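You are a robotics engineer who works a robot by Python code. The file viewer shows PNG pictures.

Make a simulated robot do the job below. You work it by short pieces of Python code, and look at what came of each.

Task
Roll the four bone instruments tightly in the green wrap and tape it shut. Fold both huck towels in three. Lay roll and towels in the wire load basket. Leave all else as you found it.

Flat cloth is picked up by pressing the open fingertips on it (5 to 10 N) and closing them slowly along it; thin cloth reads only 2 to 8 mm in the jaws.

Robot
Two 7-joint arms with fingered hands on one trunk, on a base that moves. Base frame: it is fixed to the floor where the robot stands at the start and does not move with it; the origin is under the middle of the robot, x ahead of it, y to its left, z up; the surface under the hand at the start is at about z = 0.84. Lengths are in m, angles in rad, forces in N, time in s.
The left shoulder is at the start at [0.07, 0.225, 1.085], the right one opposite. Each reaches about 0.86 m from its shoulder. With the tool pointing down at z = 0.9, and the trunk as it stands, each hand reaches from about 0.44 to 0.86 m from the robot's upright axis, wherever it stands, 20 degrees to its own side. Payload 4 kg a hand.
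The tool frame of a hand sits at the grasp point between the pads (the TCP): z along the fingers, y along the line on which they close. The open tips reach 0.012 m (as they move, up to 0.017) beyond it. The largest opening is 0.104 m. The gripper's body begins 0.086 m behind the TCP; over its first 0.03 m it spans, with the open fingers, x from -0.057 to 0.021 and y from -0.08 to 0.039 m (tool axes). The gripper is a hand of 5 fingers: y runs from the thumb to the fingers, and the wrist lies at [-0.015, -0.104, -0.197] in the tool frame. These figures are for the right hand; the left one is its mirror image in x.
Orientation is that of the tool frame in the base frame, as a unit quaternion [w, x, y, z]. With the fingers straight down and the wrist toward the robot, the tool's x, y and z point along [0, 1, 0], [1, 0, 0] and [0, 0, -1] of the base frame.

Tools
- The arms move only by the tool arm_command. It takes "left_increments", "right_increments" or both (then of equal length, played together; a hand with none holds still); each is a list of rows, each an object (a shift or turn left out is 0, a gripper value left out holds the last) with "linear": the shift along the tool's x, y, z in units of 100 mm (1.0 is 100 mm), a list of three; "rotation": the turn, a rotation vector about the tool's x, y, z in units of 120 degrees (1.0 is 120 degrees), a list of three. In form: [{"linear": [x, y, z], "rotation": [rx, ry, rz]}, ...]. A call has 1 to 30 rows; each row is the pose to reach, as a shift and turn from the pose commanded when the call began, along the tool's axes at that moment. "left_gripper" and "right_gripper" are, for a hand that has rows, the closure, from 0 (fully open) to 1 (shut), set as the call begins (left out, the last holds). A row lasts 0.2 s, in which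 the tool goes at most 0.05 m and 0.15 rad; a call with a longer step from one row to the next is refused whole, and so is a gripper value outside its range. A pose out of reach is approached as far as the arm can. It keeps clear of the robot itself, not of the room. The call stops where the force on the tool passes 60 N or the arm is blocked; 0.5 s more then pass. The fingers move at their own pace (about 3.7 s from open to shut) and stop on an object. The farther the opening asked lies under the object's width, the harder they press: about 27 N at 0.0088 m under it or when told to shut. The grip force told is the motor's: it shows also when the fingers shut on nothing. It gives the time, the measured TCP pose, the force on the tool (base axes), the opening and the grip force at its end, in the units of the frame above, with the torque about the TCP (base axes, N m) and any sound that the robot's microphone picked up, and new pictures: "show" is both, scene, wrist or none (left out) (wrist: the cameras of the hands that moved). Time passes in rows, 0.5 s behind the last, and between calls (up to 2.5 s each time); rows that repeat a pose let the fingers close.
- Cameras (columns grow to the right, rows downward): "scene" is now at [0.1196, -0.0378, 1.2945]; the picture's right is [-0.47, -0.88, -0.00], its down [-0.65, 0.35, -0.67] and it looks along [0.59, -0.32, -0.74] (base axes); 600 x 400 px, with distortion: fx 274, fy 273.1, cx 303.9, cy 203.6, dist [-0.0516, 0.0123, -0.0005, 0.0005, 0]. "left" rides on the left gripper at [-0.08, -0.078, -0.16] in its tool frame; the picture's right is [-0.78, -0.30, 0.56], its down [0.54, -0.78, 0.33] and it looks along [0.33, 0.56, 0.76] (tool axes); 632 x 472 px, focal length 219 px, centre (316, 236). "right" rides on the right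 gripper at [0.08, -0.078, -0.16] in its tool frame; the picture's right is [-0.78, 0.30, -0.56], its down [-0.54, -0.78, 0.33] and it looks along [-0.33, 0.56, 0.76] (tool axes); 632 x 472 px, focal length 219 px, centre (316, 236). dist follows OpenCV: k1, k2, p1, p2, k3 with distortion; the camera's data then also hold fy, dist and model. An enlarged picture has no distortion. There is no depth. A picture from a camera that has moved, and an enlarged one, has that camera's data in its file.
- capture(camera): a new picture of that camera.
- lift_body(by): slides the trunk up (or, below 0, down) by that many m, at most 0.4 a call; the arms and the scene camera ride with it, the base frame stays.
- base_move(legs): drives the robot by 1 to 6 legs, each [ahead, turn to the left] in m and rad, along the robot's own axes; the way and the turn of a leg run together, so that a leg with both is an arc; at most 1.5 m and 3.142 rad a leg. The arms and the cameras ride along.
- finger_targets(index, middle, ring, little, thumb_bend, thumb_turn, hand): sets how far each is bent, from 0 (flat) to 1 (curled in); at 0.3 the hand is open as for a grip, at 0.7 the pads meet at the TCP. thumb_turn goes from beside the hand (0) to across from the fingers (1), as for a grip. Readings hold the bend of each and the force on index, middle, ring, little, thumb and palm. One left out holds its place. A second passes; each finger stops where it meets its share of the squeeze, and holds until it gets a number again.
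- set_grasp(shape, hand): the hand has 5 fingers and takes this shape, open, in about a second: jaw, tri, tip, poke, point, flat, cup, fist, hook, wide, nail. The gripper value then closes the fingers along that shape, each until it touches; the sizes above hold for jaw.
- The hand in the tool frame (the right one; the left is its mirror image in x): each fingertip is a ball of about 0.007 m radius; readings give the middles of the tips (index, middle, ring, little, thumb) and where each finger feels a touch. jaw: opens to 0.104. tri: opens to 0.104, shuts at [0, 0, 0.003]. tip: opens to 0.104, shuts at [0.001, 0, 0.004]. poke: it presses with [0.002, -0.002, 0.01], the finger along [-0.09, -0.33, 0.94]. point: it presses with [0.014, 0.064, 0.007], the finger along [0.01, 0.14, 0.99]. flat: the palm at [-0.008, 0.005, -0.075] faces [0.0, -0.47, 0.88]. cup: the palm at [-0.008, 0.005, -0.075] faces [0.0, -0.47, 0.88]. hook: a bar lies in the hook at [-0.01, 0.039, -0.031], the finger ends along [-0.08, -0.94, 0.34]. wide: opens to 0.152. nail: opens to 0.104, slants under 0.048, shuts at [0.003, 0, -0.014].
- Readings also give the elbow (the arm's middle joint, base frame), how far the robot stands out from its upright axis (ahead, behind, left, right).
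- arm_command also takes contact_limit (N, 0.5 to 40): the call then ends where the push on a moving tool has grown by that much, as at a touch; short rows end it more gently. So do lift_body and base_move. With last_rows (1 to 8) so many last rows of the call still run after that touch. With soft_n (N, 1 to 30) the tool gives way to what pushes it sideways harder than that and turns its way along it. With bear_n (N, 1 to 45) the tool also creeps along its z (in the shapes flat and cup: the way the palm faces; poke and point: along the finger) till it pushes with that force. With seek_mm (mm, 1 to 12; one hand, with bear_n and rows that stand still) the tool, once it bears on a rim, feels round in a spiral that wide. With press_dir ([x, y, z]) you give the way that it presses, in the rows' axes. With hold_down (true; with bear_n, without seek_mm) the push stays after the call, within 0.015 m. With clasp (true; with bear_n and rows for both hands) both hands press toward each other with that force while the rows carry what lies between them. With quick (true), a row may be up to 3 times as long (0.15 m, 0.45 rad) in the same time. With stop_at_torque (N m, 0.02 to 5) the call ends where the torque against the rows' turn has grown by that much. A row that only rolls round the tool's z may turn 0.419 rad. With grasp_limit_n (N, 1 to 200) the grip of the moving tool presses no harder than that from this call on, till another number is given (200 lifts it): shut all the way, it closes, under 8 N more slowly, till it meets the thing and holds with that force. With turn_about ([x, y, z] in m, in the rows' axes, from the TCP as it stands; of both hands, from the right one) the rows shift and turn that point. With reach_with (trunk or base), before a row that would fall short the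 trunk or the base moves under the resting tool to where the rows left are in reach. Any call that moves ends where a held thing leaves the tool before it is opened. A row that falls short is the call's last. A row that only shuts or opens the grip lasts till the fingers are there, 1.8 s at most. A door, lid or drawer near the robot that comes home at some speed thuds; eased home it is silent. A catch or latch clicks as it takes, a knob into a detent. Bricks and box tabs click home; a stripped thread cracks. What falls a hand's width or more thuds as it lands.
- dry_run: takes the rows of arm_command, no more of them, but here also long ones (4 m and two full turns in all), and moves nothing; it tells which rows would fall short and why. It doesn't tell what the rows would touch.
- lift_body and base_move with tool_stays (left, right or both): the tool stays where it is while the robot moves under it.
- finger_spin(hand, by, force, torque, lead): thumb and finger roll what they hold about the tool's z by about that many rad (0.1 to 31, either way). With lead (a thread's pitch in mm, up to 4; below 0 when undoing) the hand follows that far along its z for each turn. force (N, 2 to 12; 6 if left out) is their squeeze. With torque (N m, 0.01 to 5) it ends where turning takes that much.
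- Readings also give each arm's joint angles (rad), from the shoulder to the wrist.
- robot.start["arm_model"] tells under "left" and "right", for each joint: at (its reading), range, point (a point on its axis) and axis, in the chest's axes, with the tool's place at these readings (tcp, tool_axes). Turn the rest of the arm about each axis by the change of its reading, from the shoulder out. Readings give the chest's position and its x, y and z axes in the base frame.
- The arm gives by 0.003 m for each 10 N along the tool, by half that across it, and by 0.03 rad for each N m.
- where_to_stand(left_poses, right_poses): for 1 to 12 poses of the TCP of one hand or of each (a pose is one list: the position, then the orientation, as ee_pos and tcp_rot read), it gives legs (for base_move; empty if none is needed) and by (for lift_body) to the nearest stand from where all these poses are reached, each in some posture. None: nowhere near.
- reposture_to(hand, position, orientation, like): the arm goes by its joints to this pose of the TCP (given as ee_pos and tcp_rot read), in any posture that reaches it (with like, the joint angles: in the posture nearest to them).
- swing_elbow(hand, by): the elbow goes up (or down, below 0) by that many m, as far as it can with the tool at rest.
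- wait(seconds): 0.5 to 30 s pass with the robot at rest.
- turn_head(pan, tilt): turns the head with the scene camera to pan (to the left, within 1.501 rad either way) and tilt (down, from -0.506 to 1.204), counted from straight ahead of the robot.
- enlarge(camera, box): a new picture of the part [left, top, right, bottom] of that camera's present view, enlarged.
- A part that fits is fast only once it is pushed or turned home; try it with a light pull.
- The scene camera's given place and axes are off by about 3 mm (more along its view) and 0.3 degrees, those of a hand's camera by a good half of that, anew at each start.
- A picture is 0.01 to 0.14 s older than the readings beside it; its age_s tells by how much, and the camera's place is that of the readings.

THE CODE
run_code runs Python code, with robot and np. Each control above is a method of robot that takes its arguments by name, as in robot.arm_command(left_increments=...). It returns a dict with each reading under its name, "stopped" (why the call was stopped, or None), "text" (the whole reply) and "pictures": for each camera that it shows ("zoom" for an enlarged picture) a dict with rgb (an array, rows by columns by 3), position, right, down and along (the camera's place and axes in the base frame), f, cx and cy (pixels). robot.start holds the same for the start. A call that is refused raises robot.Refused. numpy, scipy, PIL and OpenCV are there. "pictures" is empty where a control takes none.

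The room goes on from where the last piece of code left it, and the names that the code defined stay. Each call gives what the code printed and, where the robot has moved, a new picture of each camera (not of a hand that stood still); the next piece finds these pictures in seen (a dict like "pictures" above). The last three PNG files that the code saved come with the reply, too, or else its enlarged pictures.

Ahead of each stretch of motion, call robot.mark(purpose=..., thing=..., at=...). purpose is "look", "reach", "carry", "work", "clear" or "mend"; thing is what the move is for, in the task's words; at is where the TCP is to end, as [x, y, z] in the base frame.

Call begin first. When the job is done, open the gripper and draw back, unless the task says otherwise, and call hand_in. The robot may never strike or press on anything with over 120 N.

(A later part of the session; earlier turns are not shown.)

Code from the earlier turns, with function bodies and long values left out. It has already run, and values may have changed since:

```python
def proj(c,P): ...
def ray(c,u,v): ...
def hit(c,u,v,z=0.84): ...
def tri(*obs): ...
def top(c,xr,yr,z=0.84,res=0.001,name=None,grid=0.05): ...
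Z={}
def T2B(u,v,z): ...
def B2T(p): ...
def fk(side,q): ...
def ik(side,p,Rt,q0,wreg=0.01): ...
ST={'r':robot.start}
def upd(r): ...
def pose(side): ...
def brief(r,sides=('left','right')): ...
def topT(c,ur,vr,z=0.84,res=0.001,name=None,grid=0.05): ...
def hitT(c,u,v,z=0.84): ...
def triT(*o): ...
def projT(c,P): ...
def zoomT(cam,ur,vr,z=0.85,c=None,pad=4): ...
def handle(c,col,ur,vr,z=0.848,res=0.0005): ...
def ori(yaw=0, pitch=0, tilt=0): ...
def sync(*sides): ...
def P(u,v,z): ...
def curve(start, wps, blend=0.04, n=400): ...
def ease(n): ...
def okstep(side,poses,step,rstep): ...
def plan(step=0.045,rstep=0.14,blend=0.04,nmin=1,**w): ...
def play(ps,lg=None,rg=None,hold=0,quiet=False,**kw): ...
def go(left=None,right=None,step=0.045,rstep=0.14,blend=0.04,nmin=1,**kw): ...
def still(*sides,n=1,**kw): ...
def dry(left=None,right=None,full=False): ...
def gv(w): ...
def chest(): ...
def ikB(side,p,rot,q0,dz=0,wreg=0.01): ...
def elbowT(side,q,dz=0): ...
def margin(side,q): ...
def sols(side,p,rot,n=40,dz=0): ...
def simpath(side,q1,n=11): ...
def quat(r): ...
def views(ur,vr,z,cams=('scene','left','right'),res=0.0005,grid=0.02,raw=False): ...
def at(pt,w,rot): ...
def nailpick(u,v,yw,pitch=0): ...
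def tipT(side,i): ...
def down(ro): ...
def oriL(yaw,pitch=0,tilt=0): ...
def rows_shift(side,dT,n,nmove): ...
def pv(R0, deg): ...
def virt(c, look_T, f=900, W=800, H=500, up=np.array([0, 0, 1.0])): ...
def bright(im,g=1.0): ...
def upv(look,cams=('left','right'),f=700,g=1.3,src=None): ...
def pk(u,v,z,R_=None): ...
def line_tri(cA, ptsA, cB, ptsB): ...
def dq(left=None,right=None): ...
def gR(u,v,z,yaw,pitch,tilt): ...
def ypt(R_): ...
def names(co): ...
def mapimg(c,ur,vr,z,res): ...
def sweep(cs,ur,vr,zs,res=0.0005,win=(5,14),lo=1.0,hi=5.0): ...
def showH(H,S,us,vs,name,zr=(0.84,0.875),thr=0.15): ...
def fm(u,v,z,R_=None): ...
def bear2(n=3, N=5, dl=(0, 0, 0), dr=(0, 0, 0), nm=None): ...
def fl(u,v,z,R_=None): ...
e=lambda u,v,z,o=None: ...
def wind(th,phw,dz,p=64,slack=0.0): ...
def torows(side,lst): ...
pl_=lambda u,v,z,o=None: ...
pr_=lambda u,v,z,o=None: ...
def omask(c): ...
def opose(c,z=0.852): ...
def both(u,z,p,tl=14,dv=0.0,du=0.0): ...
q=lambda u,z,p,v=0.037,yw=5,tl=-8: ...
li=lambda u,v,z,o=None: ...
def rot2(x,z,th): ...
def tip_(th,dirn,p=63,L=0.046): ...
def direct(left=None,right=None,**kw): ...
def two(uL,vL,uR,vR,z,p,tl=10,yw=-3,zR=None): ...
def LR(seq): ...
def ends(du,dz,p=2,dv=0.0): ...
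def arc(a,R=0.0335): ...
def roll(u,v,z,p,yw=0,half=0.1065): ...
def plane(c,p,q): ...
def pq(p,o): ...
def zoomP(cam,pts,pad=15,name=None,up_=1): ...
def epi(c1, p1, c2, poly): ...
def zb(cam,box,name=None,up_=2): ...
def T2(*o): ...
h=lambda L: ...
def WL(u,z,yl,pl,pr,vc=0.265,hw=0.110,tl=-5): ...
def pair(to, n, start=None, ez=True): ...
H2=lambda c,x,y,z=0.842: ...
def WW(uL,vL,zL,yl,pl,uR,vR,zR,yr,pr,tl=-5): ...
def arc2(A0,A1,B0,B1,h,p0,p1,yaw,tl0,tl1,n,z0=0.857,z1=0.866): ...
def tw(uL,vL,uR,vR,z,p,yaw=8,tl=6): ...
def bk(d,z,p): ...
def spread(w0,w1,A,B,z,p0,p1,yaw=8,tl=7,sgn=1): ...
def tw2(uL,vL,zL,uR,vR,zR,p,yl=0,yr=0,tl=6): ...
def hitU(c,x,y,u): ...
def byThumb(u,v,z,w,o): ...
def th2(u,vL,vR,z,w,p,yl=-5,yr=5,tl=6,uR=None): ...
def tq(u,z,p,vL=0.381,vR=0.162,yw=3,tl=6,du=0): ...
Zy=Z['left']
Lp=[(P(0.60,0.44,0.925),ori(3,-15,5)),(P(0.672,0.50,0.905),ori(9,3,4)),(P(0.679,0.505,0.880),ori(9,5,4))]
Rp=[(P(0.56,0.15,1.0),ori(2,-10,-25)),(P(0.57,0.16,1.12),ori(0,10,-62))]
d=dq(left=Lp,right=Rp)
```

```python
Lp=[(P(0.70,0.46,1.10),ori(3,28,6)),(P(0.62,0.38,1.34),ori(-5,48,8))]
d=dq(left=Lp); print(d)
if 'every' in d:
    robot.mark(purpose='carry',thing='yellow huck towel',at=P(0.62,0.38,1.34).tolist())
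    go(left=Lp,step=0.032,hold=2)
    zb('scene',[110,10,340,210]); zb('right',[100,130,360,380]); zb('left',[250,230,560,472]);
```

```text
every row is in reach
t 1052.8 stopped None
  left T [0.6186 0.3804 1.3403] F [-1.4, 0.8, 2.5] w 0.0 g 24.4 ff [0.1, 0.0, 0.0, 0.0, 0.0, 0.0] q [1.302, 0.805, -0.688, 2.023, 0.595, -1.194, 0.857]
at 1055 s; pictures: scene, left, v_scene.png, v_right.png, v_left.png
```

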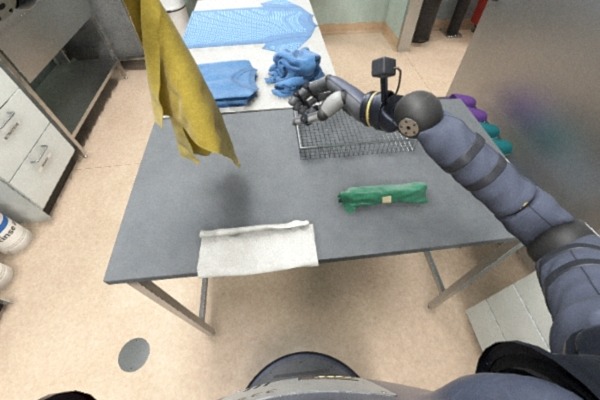

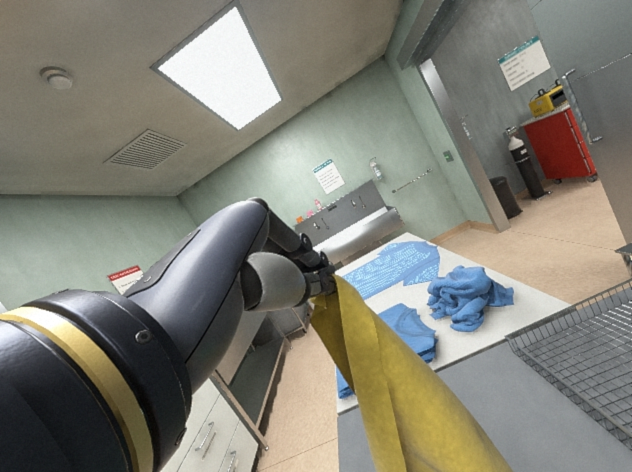

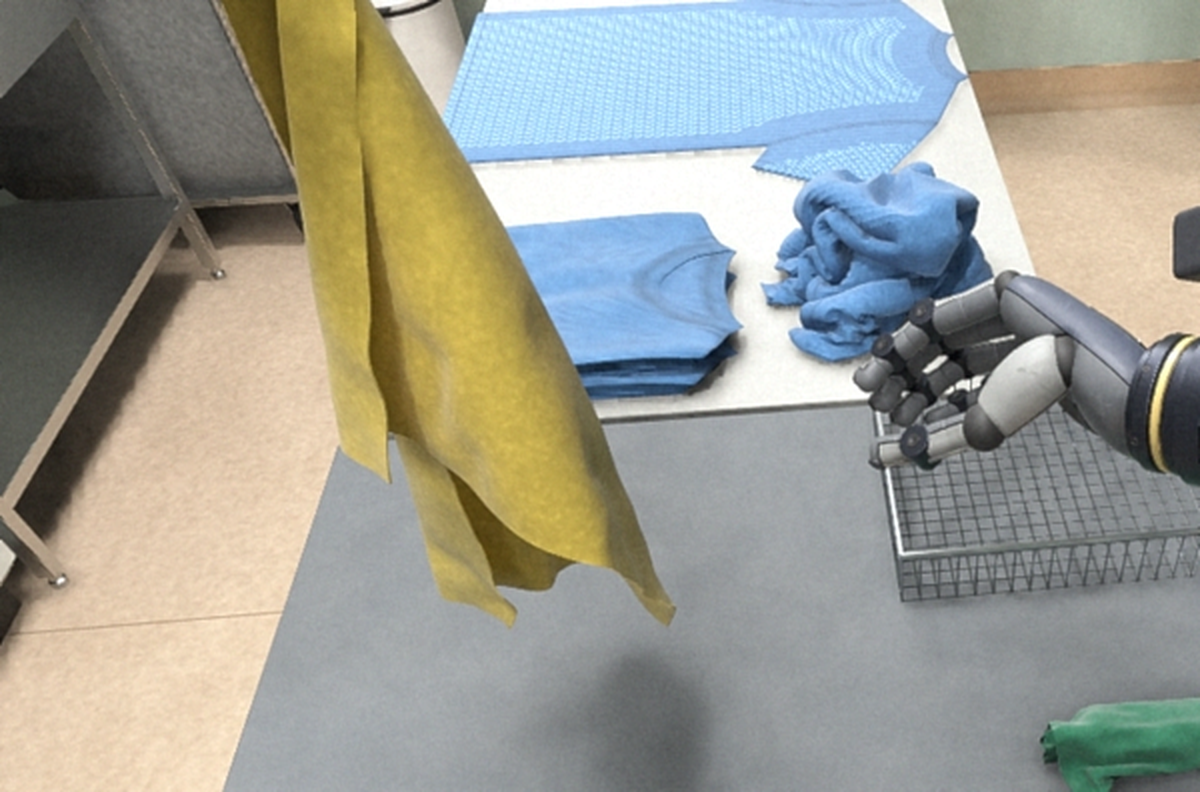

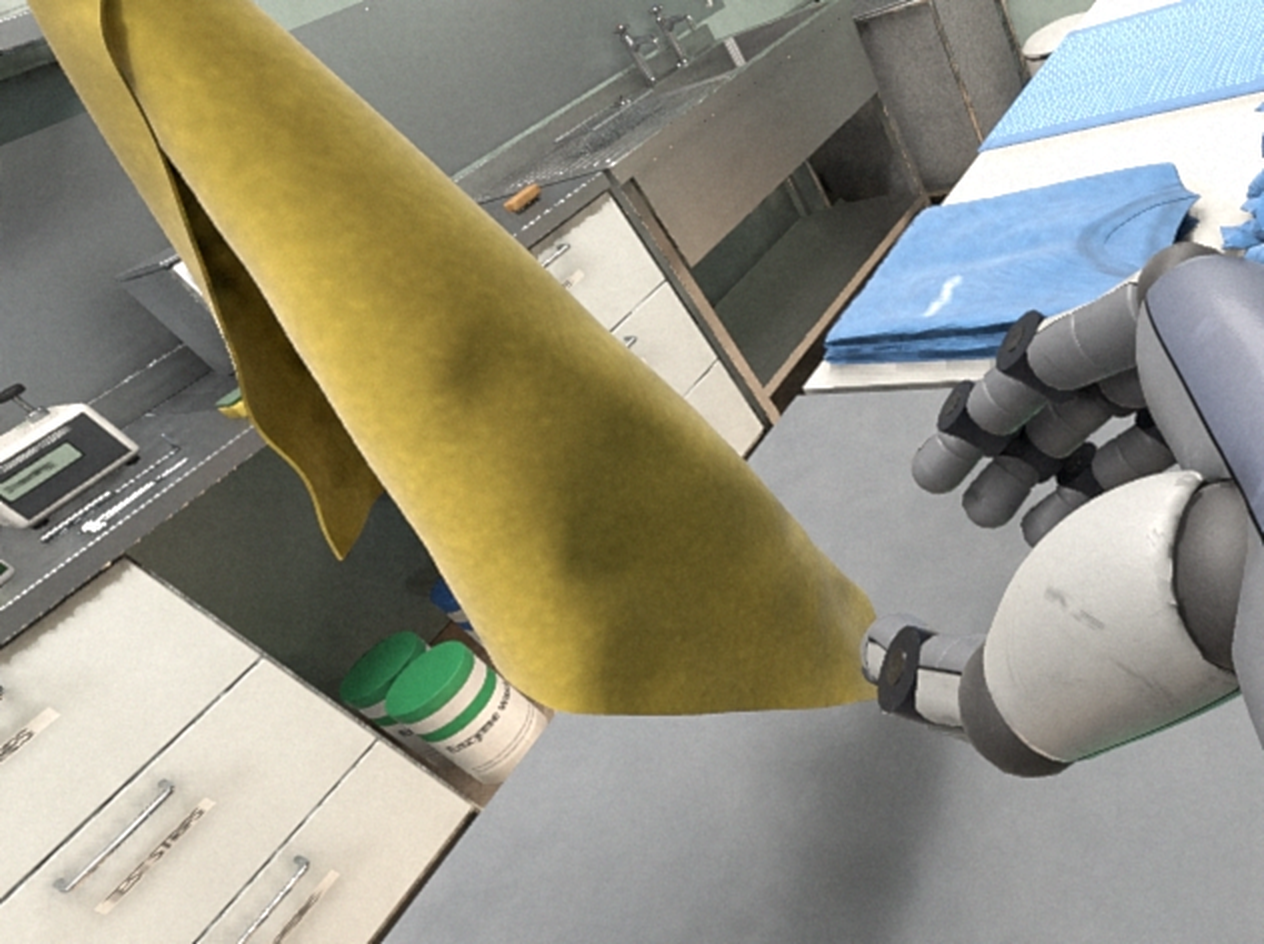

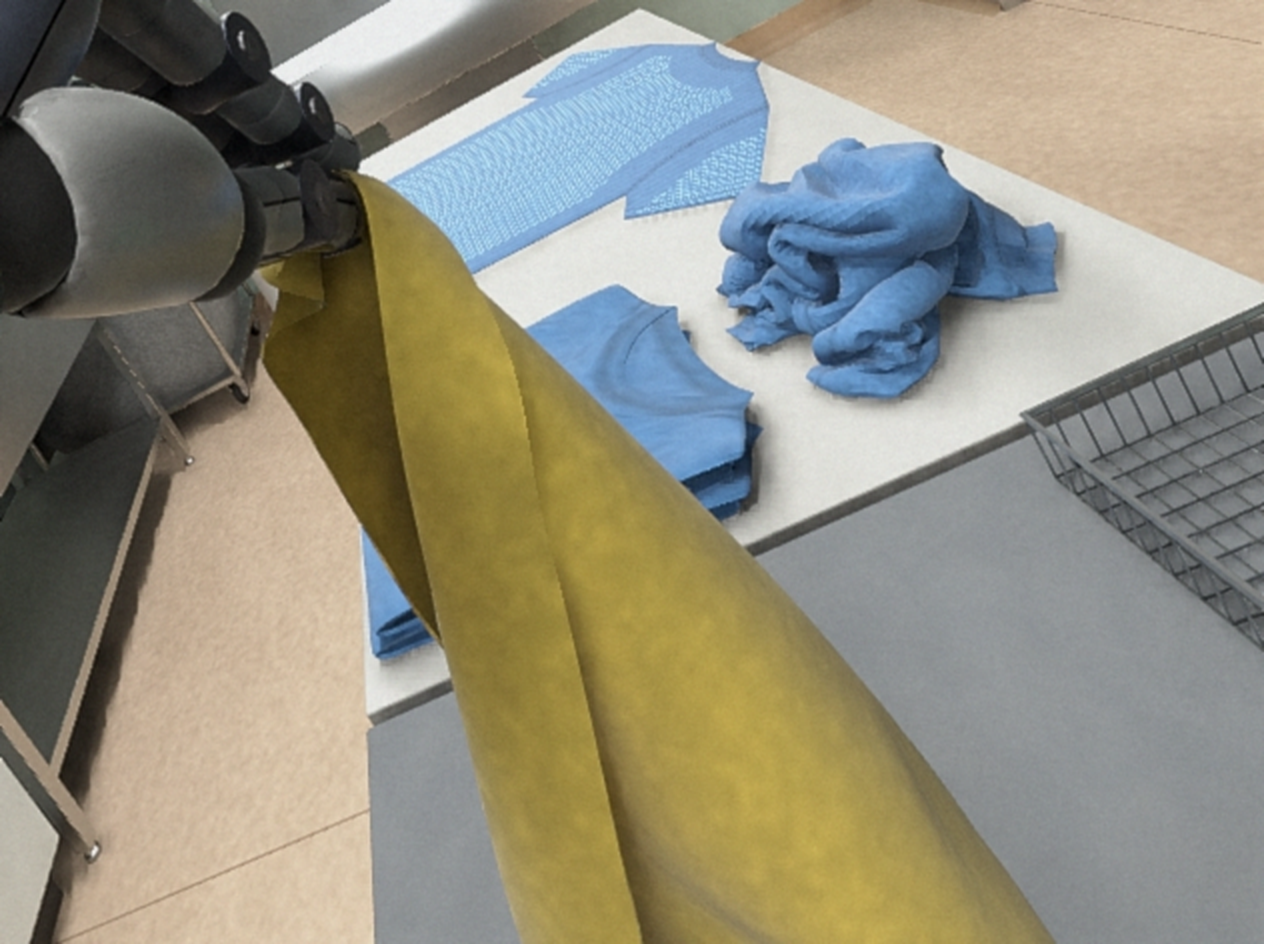

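```python
print(B2T(pose('left')[0]),B2T(pose('right')[0]))
zb('scene',[110,10,340,210]); zb('right',[100,130,360,380]);
TL=B2T(pose('left')[0])
A=T2(('scene',389,483),('right',342,558)); print('A',A,np.linalg.norm(A[0]-TL))
edgeS=h([(389,483),(387,420),(372,360),(366,250),(360,100),(356,0)])
for p in [(305,485),(255,420),(225,330),(160,150)]:
    print('short',epi(Z['right'],(p[0]/2,p[1]/2),Z['scene'],edgeS)[:2])
print('long',epi(Z['right'],(382/2,492/2),Z['scene'],h([(389,483),(360,463),(340,445)]))[:2])
for p in [(555,712),(700,714)]:
    print('hem',epi(Z['right'],(p[0]/2,p[1]/2),Z['scene'],h([(400,440),(470,485),(520,535),(570,560),(610,568),(668,625)]))[:2])
```

```text
[0.6186 0.3804 1.3403] [0.5703 0.1602 1.1197]
A (array([0.5448, 0.3996, 1.1212]), array([0.0051, 0.0051])) 0.23199489021388559
short (array([0.5541, 0.3889, 1.1563]), np.float64(0.0))
short (array([0.5569, 0.3826, 1.1831]), np.float64(0.0001))
short (array([0.5675, 0.3752, 1.2099]), np.float64(0.0001))
short (array([0.5846, 0.3609, 1.2573]), np.float64(0.0002))
long (array([0.5787, 0.4295, 1.1195]), np.float64(0.0047))
hem (array([0.5364, 0.3252, 1.0646]), np.float64(0.0))
hem (array([0.5647, 0.3106, 1.0204]), np.float64(0.0001))
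at 1056 s; pictures: v_scene.png, v_right.png
```

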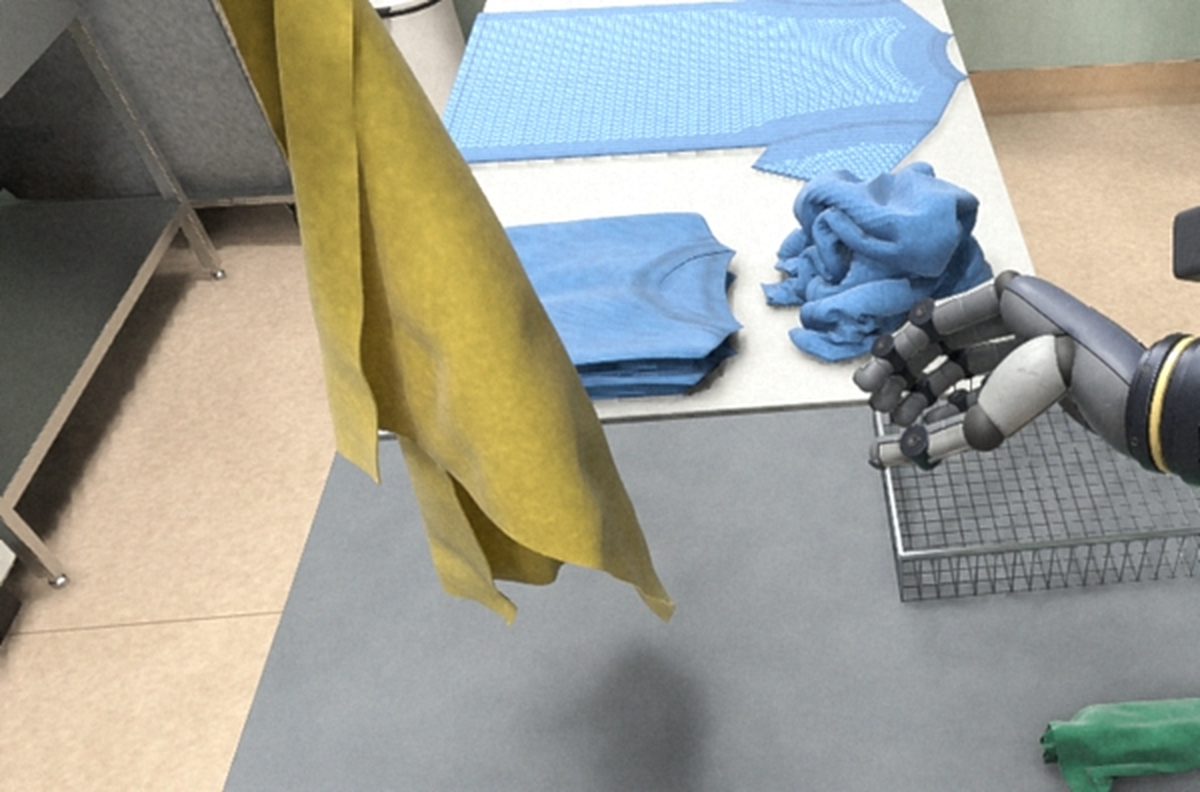

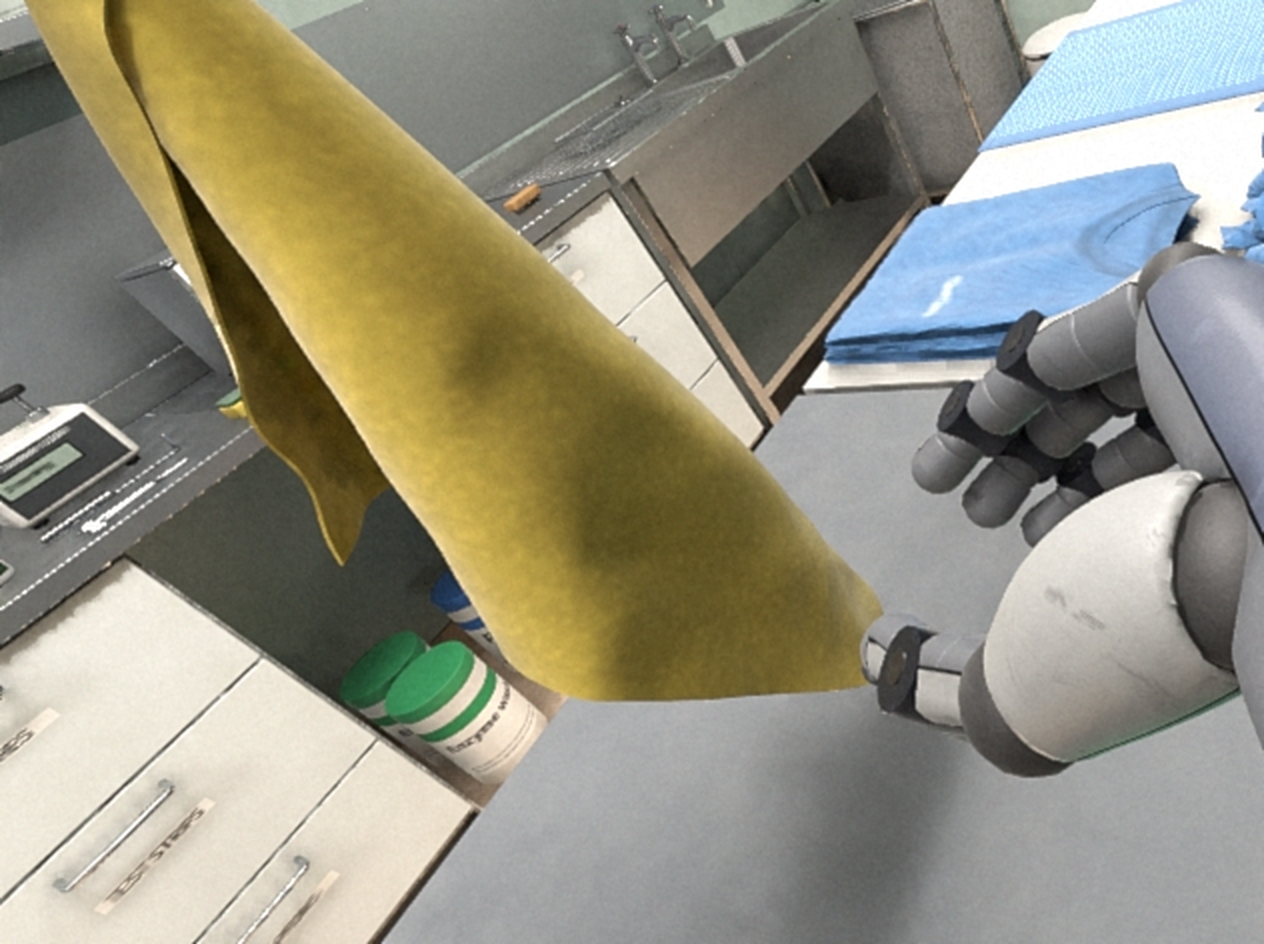

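```python
A=T2(('scene',379,484),('right',343,565)); print('A',A,np.linalg.norm(A[0]-TL))
edgeS=h([(379,484),(377,420),(363,360),(358,250),(356,100),(352,0)])
for p in [(305,487),(255,425),(228,340),(160,150)]:
    print('short',epi(Z['right'],(p[0]/2,p[1]/2),Z['scene'],edgeS)[:2])
for p in [(352,540),(365,507),(385,490)]:
    print('long',epi(Z['right'],(p[0]/2,p[1]/2),Z['scene'],h([(379,484),(360,468),(336,450)])))
for p in [(560,695),(700,700)]:
    print('hem',epi(Z['right'],(p[0]/2,p[1]/2),Z['scene'],h([(400,436),(470,485),(520,535),(570,560),(610,572),(668,620)]))[:2])
zb('left',[290,250,370,330]);
```

```text
A (array([0.5453, 0.4048, 1.1186]), array([0.0035, 0.0035])) 0.23475923707513027
short (array([0.5549, 0.3937, 1.1544]), np.float64(0.0001))
short (array([0.557 , 0.3872, 1.1808]), np.float64(0.0))
short (array([0.5675, 0.3797, 1.2066]), np.float64(0.0001))
short (array([0.5853, 0.3628, 1.2573]), np.float64(0.0003))
long (array([0.5588, 0.4203, 1.1206]), np.float64(0.0), array([173.1  , 228.825]))
long (array([0.571 , 0.4288, 1.1208]), np.float64(0.0034), array([168., 225.]))
long (array([0.5806, 0.4334, 1.1169]), np.float64(0.0059), array([168., 225.]))
hem (array([0.5432, 0.3322, 1.0623]), np.float64(0.0))
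hem (array([0.5705, 0.3159, 1.0196]), np.float64(0.0001))
at 1056 s; pictures: v_left.png
```

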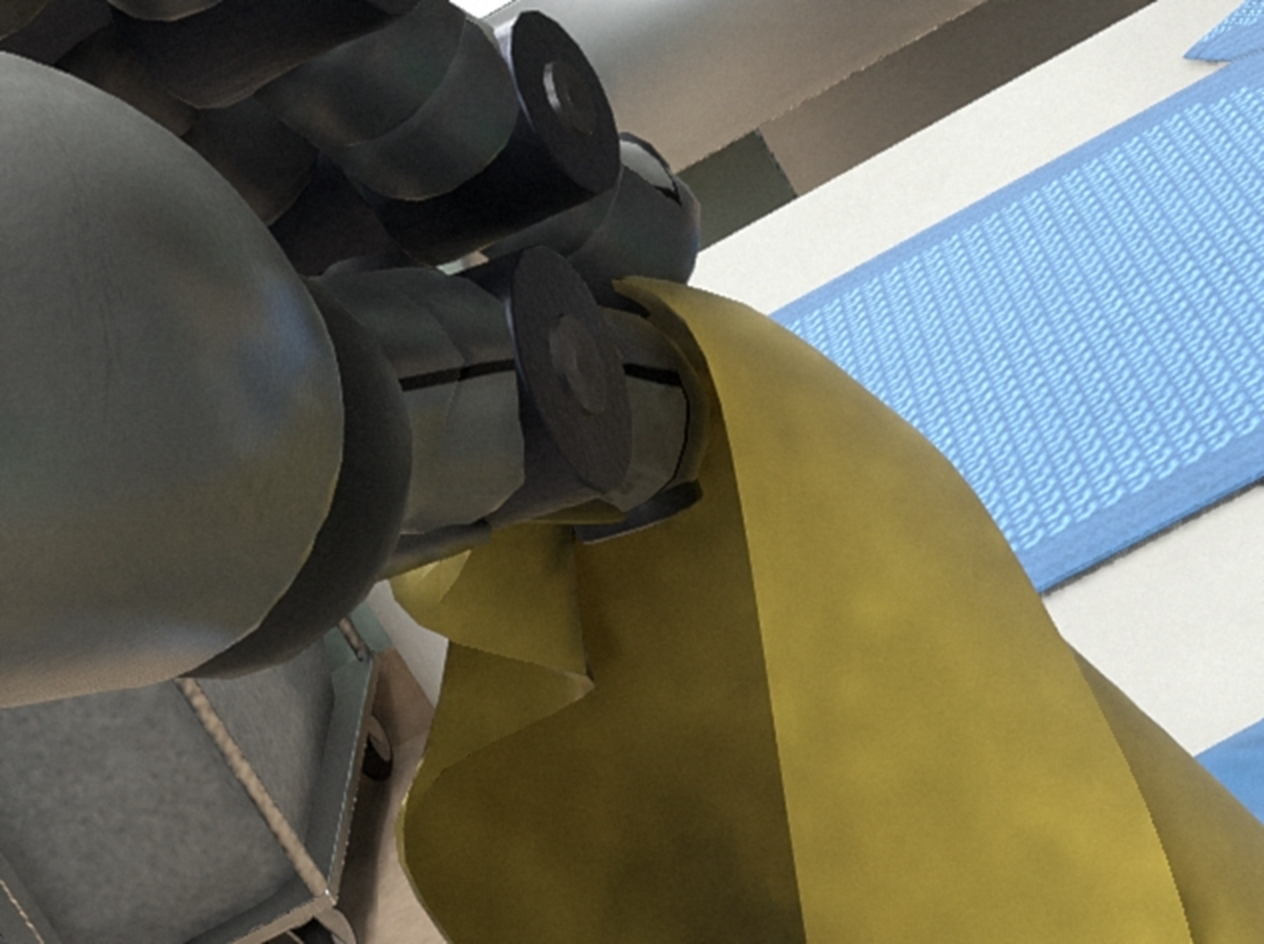

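```python
oy=ori(-46,0,-65)
Rp=[(P(0.485,0.26,1.14),ori(-20,5,-64)),(P(0.495,0.345,1.16),oy),(P(0.522,0.373,1.152),oy)]
d=dq(right=Rp+[(P(0.5605,0.4115,1.134),oy)]); print(d)
if 'every' in d:
    robot.mark(purpose='reach',thing='yellow huck towel',at=P(0.522,0.373,1.152).tolist())
    go(right=Rp,step=0.03,rg=gv(0.026))
    zb('right',[200,190,380,340]); zoomP('scene',[(0.50,0.47,1.2),(0.58,0.33,1.08),(0.50,0.33,1.08),(0.58,0.47,1.2)],up_=2);
```

```text
every row is in reach
t 1059.1 stopped None
  right T [0.5224 0.374  1.1529] F [-5.0, -0.6, 0.1] w 0.026 g 0.0 ff [0.0, 0.1, 0.0, 0.0, 0.0, 0.0] q [1.016, -0.166, -1.201, 1.815, -0.229, -1.81, 2.393]
at 1060 s; pictures: scene, right, v_right.png, v_scene.png
```

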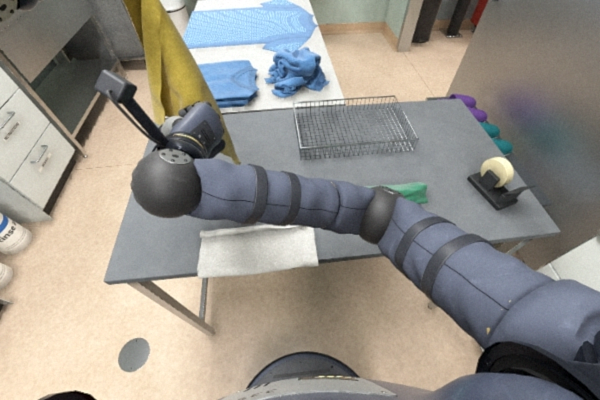

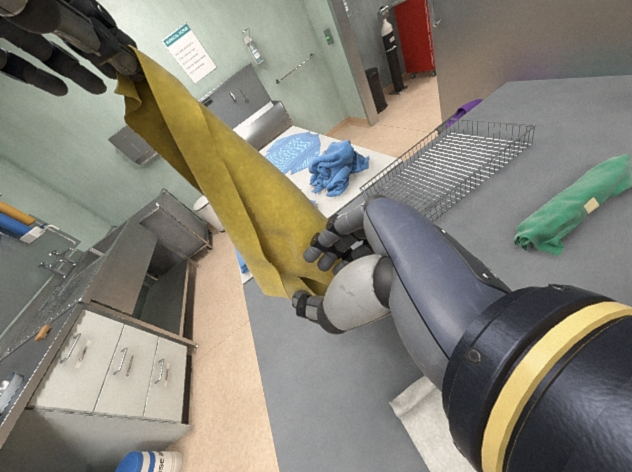

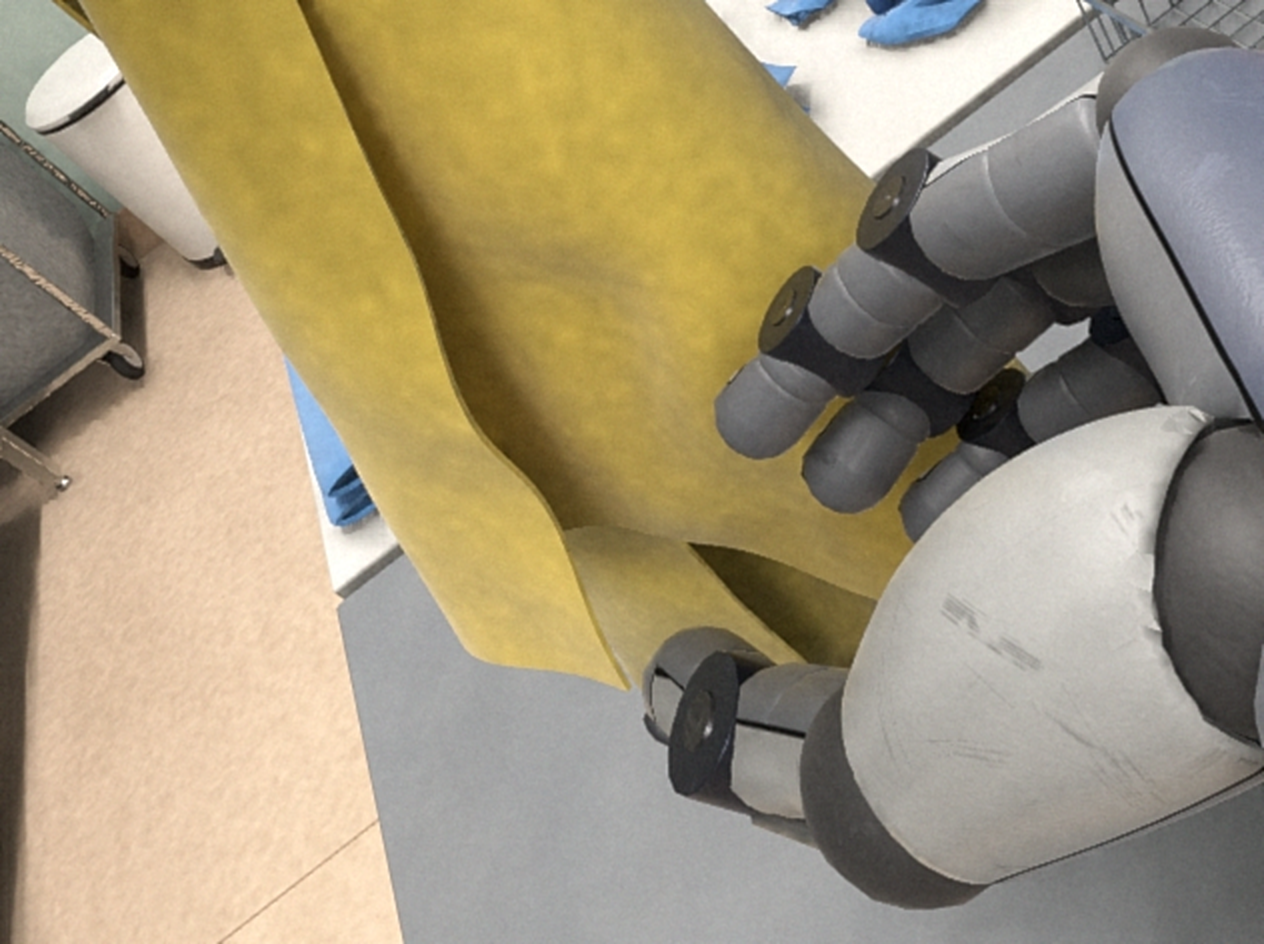

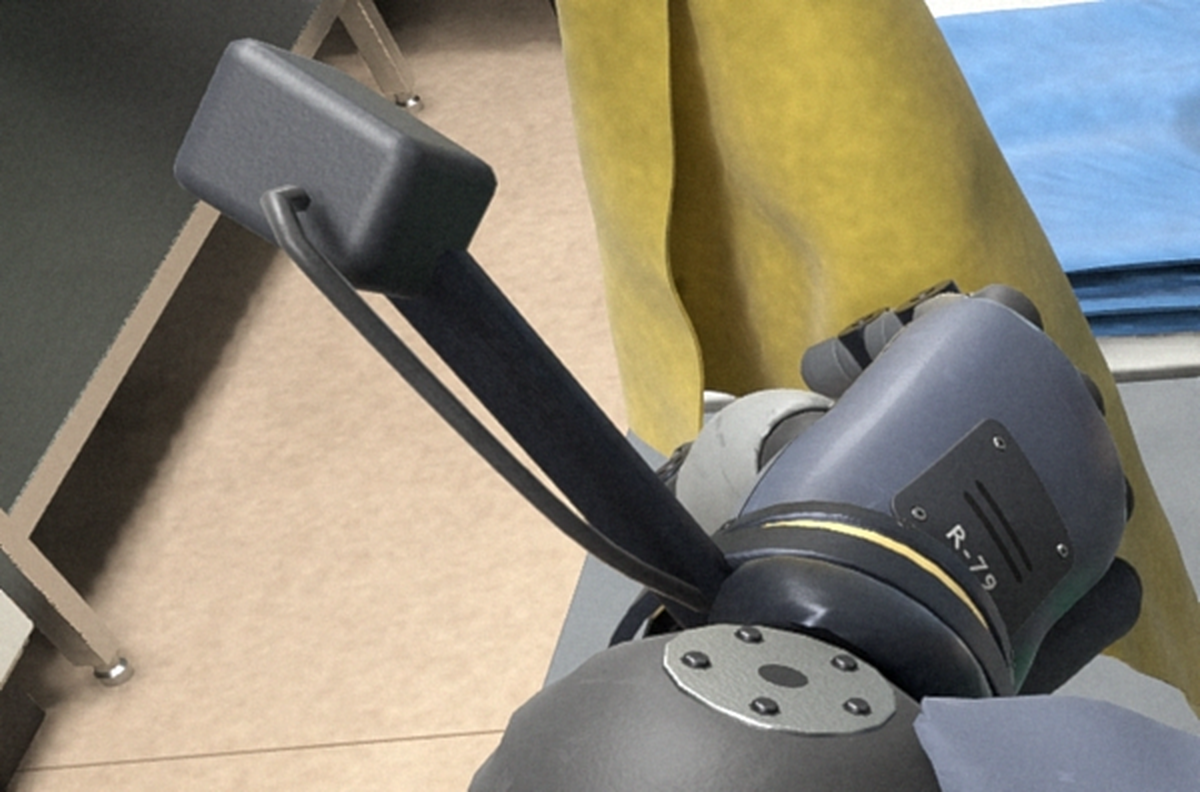

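```python
print(2*np.array(proj(Z['right'],P(*A[0]))).ravel()[:2])
oc=B2T(Z['right']['position']); dd=hitT(Z['right'],628/2,688/2,0.9)-oc; dd/=np.linalg.norm(dd)
An=oc+dd*((A[0]-oc)@dd); print(An,A[0],oc)
for p in [(470,410),(520,475),(560,530)]:
    print(epi(Z['right'],(p[0]/2,p[1]/2),Z['scene'],h([(700,435),(703,380),(690,325),(668,265),(673,180),(670,0)]))[:2])
print('ridge low end',T2(('right',472,656),('scene',627,430)))
```

```text
[674.6176 680.808 ]
[0.547  0.4114 1.1224] [0.5453 0.4048 1.1186] [0.3889 0.3523 1.294 ]
(array([0.5934, 0.4073, 1.1544]), np.float64(0.0))
(array([0.5883, 0.4086, 1.1398]), np.float64(0.0))
(array([0.5872, 0.4109, 1.1245]), np.float64(0.0))
ridge low end (array([0.6258, 0.458 , 1.0778]), array([0.0001, 0.0001]))
at 1060 s; pictures: none, as the robot has not moved
```

```python
robot.mark(purpose='reach',thing='yellow huck towel',at=P(0.561,0.416,1.136).tolist())
go(right=[(P(0.540,0.398,1.146),oy),(P(0.561,0.417,1.136),oy)],step=0.012)
zb('right',[250,220,390,340]);
```

```text
t 1061.5 stopped None
  right T [0.561  0.4162 1.1359] F [-3.5, -1.3, 0.3] w 0.026 g 0.1 ff [0.0, 0.0, 0.0, 0.0, 0.0, 0.0] q [1.203, -0.206, -1.349, 1.559, -0.049, -1.677, 2.615]
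at 1062 s; pictures: scene, right, v_right.png
```

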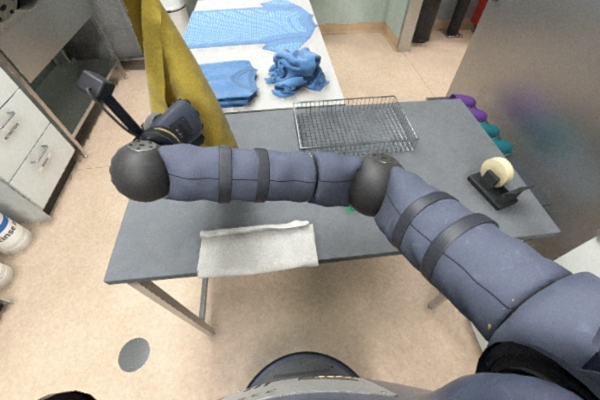

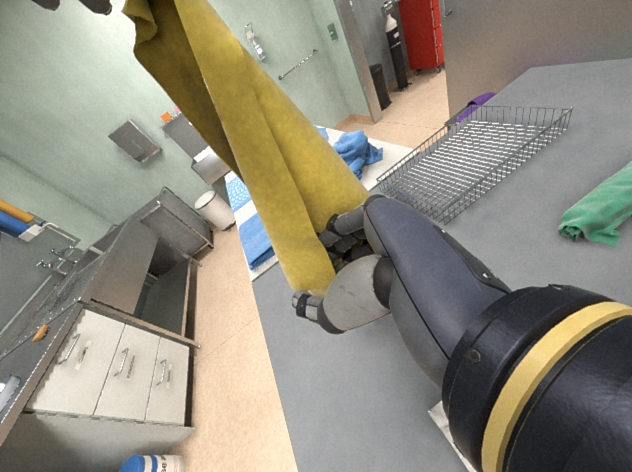

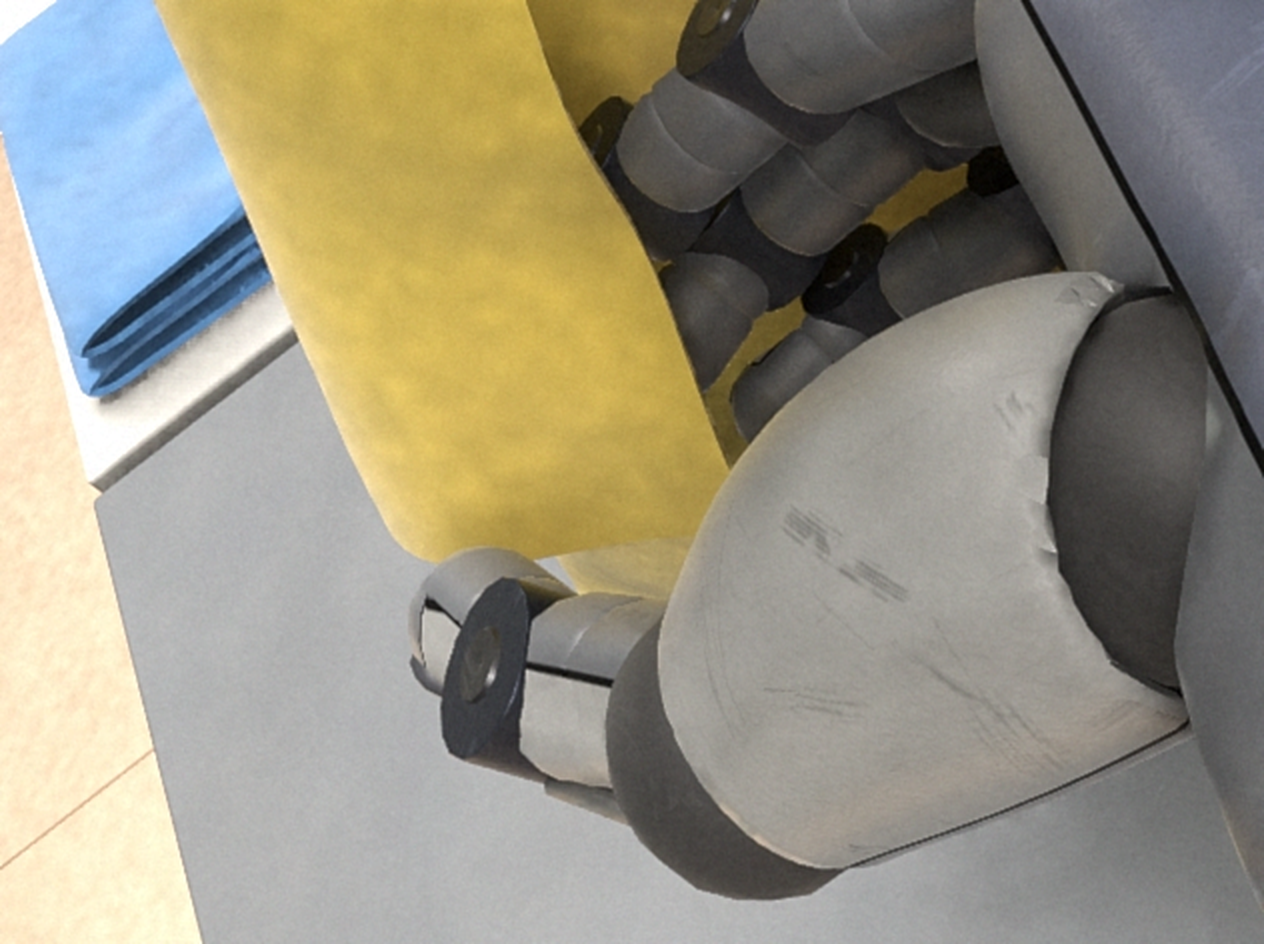

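```python
robot.mark(purpose='reach',thing='yellow huck towel',at=P(0.561,0.417,1.136).tolist())
direct(right=[(P(0.560,0.4165,1.1355),oy)]*7,rg=1.0,grasp_limit_n=22)
def ty(u,z,p,vL=0.437,vR=0.226,yw=3,tl=6,du=0): return (P(u+du,vL,z),ori(-yw,p,tl)),(P(u-du,vR,z),ori(yw,p,-tl))
for pr in (38,45,30):
    sw=pair(ty(0.56,1.28,pr),16); d=dq(**LR(sw)); print(pr,d[:200])
    if 'every' in d:
        robot.mark(purpose='carry',thing='yellow huck towel',at=P(0.56,0.33,1.28).tolist())
        direct(**LR(sw)); break
```

```text
t 1063.7 stopped None
  left T [0.6183 0.3808 1.3397] F [-0.5, 1.1, 3.4] w 0.0 g 24.2 ff [0.1, 0.0, 0.0, 0.0, 0.1, 0.0] q [1.299, 0.806, -0.688, 2.026, 0.593, -1.192, 0.859]
  right T [0.5603 0.4164 1.136 ] F [-4.3, -0.5, -1.1] w 0.0 g 22.0 ff [0.0, 0.0, 0.1, 0.0, 0.0, 0.1] q [1.227, -0.202, -1.372, 1.56, -0.024, -1.679, 2.635]
38 every row is in reach
t 1067.6 stopped None
  left T [0.5596 0.4375 1.2802] F [-2.4, -2.2, 1.1] w 0.0 g 23.8 ff [0.1, 0.1, 0.1, 0.0, 0.0, 0.1] q [1.187, 1.051, -0.616, 2.211, 0.782, -1.286, 0.901]
  right T [0.5594 0.2265 1.2798] F [-1.7, 0.2, -2.3] w 0.0 g 22.3 ff [0.0, 0.0, 0.0, 0.0, 0.0, 0.0] q [1.862, 0.379, -1.442, 1.995, 0.609, -1.529, 1.548]
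at 1068 s; pictures: scene, right, left
```

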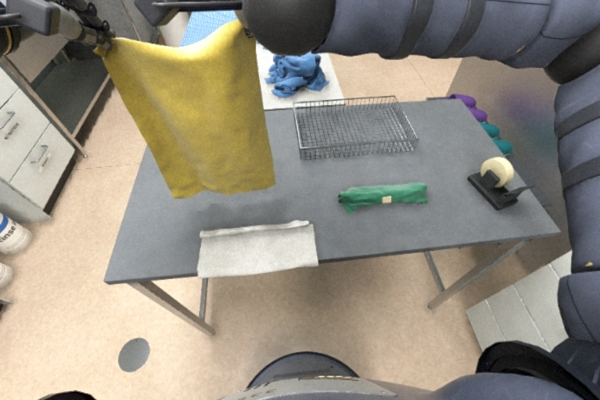

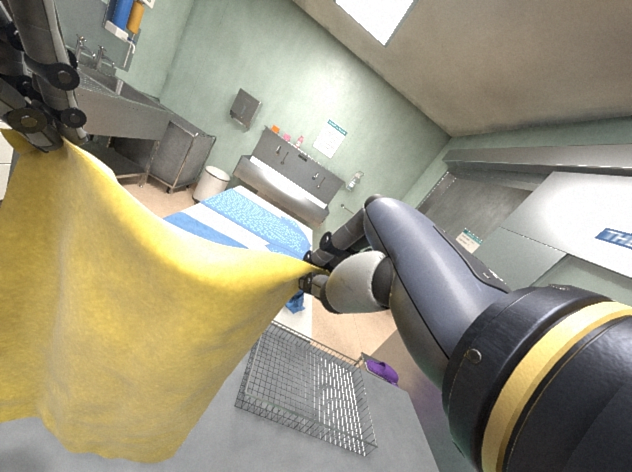

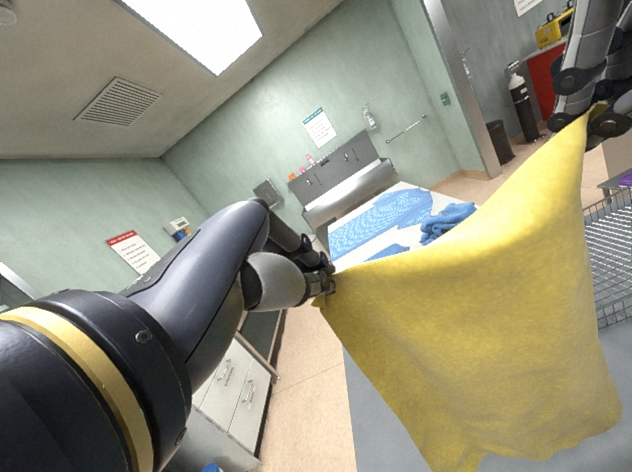

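```python
zb('scene',[85,10,300,215]); zb('left',[290,80,632,472]); zb('right',[0,100,340,472]);
```

```text
at 1070 s; pictures: v_scene.png, v_left.png, v_right.png
```

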